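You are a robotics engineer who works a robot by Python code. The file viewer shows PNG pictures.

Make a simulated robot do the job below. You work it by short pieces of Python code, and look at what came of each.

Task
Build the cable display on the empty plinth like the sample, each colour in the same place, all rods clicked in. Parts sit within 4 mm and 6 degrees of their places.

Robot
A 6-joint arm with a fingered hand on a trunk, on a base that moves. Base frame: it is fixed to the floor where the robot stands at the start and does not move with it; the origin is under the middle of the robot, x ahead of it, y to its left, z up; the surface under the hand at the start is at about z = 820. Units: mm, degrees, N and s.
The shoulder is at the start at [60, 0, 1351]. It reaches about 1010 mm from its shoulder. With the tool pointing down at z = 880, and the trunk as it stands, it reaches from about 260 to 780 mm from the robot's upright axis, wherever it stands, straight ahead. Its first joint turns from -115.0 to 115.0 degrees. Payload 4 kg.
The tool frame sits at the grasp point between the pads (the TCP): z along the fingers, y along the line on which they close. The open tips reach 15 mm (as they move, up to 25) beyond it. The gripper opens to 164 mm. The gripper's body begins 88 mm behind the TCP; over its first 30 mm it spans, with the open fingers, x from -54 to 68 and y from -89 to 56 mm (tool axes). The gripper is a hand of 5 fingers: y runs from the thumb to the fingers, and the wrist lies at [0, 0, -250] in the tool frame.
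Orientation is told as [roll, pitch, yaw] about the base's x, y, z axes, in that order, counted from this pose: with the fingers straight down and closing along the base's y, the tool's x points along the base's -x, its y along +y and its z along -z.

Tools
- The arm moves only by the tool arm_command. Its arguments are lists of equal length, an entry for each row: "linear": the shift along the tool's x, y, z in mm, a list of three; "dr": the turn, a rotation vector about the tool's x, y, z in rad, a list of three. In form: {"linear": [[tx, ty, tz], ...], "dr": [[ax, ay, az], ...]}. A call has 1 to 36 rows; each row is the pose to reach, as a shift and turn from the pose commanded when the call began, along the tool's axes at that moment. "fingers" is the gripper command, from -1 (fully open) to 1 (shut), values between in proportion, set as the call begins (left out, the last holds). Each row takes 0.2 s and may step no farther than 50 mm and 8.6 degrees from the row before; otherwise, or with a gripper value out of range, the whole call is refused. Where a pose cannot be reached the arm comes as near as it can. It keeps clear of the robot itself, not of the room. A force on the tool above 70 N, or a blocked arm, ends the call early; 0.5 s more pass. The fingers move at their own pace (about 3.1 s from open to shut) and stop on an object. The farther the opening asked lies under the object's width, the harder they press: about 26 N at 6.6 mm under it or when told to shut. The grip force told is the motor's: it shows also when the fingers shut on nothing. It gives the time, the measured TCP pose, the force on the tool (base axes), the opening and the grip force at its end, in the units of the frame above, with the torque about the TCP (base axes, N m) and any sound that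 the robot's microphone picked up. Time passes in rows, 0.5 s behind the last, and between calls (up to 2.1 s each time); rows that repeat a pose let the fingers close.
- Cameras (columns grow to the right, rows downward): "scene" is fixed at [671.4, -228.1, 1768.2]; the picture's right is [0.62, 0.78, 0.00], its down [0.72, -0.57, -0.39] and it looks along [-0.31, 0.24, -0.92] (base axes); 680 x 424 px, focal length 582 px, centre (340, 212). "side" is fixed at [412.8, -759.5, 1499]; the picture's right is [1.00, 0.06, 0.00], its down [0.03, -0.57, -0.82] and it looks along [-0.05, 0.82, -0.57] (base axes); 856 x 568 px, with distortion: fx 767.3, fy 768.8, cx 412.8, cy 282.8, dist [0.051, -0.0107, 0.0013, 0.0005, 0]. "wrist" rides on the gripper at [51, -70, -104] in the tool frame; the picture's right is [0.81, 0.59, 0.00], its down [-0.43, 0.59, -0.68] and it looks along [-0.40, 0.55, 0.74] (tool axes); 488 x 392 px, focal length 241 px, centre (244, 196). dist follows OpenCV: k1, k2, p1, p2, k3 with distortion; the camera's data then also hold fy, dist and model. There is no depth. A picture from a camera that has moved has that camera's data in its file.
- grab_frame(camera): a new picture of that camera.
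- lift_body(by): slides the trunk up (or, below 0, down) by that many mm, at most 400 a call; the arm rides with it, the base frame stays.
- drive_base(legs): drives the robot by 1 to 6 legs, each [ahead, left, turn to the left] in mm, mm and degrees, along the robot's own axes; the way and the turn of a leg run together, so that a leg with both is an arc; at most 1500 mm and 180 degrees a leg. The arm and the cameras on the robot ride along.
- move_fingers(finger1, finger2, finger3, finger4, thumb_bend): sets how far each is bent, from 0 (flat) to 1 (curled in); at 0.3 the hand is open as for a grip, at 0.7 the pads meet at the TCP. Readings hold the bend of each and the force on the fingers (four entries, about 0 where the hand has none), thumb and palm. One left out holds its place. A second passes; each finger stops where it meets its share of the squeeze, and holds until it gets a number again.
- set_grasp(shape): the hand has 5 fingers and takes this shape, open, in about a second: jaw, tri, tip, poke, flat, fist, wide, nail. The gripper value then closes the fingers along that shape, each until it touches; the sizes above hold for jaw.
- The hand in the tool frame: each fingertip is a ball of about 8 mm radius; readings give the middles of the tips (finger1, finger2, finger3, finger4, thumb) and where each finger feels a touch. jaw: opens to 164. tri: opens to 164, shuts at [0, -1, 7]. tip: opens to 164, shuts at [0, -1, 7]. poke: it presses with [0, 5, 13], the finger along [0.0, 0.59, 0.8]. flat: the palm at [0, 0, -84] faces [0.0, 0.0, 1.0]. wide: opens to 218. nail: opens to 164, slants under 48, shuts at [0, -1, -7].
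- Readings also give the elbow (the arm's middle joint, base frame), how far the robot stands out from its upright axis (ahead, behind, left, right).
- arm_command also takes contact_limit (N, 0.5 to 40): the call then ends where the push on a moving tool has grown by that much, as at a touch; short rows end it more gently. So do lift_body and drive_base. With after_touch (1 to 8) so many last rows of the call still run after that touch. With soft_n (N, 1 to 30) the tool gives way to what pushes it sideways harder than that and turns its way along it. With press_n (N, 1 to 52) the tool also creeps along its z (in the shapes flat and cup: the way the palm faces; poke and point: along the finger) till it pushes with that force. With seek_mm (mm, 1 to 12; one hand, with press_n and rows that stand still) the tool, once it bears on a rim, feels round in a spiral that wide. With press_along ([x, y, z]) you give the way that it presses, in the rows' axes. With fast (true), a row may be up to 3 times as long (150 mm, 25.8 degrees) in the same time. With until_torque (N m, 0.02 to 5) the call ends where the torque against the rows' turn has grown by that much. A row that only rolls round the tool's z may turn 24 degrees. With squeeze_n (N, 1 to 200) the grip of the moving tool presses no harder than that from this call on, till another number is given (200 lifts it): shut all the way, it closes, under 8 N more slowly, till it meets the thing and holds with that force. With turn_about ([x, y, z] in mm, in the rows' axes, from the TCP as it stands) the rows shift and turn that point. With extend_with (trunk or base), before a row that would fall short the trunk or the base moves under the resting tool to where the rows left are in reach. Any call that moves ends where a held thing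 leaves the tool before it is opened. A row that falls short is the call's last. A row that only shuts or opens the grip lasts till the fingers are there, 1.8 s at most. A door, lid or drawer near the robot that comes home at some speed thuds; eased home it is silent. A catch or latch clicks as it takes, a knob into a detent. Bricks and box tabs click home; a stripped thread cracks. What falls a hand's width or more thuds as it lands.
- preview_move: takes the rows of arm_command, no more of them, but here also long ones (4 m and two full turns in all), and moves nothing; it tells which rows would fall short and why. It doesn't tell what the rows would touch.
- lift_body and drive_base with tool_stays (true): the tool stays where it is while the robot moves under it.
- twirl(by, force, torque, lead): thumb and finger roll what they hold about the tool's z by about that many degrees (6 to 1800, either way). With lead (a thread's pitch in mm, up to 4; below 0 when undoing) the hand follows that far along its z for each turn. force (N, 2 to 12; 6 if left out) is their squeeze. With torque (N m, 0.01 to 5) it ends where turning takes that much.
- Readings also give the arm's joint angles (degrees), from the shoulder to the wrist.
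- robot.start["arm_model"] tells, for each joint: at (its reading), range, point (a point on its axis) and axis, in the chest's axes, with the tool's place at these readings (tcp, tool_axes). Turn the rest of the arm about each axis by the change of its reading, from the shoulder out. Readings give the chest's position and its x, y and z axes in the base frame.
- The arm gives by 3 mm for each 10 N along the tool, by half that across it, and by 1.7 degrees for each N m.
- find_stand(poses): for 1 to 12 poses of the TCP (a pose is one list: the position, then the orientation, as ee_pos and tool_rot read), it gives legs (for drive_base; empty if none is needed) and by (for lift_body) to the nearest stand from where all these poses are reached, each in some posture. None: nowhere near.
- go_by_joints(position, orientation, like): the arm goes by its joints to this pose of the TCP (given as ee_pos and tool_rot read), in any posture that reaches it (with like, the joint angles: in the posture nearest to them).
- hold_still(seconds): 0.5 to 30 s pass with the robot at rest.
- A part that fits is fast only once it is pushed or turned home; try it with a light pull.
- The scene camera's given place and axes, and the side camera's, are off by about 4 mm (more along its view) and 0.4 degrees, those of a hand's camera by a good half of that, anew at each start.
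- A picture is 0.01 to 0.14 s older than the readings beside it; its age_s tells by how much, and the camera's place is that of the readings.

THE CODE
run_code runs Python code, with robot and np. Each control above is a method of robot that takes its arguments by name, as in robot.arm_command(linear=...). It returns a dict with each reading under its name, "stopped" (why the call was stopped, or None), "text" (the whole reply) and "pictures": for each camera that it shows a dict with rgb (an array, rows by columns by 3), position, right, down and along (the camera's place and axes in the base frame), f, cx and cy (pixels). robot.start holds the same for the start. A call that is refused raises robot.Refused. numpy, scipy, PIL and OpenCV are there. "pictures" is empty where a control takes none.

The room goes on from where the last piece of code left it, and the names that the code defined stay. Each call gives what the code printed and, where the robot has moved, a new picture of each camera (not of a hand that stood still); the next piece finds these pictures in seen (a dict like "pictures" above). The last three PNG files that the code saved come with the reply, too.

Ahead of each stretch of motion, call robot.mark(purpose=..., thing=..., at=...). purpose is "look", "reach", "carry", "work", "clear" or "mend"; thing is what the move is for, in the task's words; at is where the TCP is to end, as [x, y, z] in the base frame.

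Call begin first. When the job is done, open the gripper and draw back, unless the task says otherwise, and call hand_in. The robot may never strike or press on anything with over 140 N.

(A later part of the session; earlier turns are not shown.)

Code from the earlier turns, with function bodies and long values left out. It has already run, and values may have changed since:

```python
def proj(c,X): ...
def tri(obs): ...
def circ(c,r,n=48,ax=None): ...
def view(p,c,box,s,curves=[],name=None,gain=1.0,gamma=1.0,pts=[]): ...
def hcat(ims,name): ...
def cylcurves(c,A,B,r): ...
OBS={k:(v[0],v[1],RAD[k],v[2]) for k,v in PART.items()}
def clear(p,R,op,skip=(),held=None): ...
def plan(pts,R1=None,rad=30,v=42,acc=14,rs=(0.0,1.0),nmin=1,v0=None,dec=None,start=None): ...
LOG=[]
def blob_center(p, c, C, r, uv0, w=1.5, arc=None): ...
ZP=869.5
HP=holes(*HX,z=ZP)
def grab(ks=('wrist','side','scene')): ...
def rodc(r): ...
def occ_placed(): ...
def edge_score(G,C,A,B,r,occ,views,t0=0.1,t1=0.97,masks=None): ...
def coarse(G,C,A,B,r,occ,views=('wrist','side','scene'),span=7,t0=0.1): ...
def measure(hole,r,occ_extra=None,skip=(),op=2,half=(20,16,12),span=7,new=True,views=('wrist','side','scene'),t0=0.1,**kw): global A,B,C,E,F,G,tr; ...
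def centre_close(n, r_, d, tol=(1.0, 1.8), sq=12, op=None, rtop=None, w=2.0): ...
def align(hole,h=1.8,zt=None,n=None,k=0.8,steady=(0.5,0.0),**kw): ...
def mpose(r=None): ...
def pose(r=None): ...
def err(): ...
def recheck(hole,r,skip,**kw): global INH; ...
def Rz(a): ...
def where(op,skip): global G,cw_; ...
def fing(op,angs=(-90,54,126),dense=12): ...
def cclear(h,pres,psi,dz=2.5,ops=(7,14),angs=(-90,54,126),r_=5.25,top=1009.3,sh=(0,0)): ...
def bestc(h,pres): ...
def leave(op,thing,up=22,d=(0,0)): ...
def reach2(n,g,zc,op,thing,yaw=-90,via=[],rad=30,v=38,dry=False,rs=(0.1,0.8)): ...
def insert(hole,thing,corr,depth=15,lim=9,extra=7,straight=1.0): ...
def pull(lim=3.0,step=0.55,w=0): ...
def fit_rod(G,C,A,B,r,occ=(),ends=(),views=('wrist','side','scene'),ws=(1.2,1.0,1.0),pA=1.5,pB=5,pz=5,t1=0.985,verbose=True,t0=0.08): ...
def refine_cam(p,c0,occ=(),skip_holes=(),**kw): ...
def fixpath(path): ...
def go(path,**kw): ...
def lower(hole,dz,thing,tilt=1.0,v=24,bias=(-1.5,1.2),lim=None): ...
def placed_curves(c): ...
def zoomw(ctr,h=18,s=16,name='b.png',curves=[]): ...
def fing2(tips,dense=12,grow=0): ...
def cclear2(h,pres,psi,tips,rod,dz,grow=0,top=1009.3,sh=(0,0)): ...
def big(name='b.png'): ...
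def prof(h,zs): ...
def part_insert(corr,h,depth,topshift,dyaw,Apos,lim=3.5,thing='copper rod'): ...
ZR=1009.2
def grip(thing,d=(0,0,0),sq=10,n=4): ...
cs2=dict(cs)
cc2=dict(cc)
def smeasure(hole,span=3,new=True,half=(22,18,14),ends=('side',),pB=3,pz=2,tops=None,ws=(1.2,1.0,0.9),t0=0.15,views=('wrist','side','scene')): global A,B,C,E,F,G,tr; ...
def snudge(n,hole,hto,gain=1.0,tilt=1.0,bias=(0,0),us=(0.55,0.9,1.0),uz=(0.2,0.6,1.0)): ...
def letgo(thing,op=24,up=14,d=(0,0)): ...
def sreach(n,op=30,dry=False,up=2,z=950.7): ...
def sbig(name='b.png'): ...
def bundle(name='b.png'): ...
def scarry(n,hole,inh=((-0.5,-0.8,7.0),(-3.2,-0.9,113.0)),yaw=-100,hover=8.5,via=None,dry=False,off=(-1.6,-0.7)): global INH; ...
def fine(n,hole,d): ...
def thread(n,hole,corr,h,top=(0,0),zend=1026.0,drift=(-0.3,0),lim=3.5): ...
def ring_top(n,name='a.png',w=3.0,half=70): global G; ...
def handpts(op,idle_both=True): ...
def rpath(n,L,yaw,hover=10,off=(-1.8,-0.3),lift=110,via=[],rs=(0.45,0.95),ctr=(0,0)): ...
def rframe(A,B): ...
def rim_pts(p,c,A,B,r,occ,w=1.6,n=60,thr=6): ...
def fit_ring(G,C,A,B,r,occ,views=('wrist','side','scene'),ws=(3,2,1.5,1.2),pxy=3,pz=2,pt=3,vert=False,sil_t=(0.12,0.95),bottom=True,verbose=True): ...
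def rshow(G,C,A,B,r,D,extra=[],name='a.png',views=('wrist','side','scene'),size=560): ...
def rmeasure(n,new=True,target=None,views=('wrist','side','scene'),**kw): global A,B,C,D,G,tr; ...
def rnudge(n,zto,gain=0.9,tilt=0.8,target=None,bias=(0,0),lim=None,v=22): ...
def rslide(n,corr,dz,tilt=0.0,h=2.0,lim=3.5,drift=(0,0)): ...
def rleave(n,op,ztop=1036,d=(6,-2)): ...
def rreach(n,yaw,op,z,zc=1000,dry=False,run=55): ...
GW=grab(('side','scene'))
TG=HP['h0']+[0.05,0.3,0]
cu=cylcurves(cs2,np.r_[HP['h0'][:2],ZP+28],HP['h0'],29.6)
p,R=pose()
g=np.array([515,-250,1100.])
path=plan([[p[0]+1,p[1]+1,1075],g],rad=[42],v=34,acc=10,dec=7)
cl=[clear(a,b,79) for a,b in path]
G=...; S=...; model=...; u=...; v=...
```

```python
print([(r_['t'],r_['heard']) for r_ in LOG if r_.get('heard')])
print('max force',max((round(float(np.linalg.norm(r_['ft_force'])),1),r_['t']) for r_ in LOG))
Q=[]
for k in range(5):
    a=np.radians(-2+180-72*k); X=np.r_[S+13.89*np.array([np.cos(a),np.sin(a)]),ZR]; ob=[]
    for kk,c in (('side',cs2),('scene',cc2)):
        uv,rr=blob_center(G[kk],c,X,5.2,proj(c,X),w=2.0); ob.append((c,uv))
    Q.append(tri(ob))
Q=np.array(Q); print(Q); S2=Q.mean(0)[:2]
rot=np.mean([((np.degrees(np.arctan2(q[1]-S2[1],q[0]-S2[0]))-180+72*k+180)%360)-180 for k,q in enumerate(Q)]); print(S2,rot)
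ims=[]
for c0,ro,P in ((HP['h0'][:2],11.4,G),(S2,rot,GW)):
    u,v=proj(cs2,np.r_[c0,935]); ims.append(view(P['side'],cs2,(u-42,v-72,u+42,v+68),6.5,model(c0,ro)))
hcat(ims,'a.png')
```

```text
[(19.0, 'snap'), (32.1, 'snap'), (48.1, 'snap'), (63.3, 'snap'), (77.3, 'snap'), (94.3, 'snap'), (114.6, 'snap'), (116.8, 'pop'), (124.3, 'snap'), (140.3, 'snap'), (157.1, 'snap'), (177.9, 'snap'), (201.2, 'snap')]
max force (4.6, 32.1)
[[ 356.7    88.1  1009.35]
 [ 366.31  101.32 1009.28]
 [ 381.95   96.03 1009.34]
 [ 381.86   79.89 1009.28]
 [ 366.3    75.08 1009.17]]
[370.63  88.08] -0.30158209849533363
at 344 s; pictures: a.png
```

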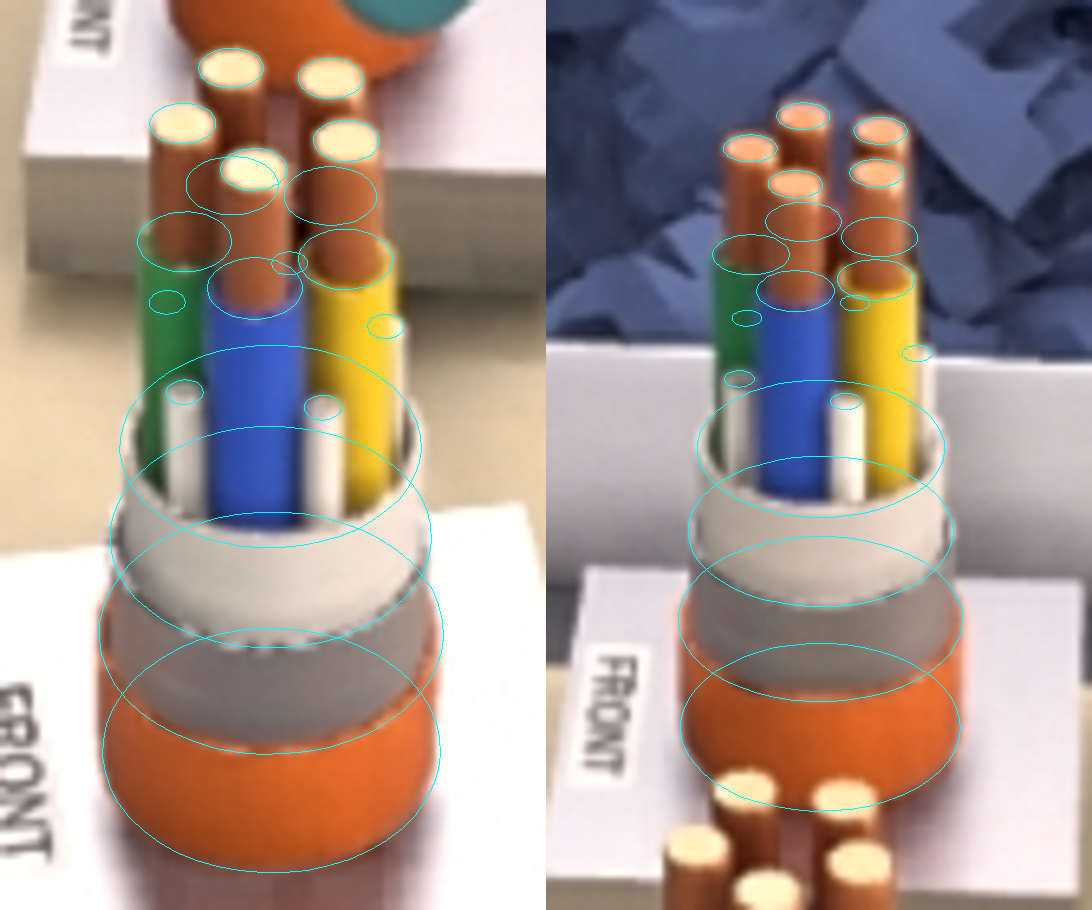

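Request:
hand_in()

```text
Handed in.
```

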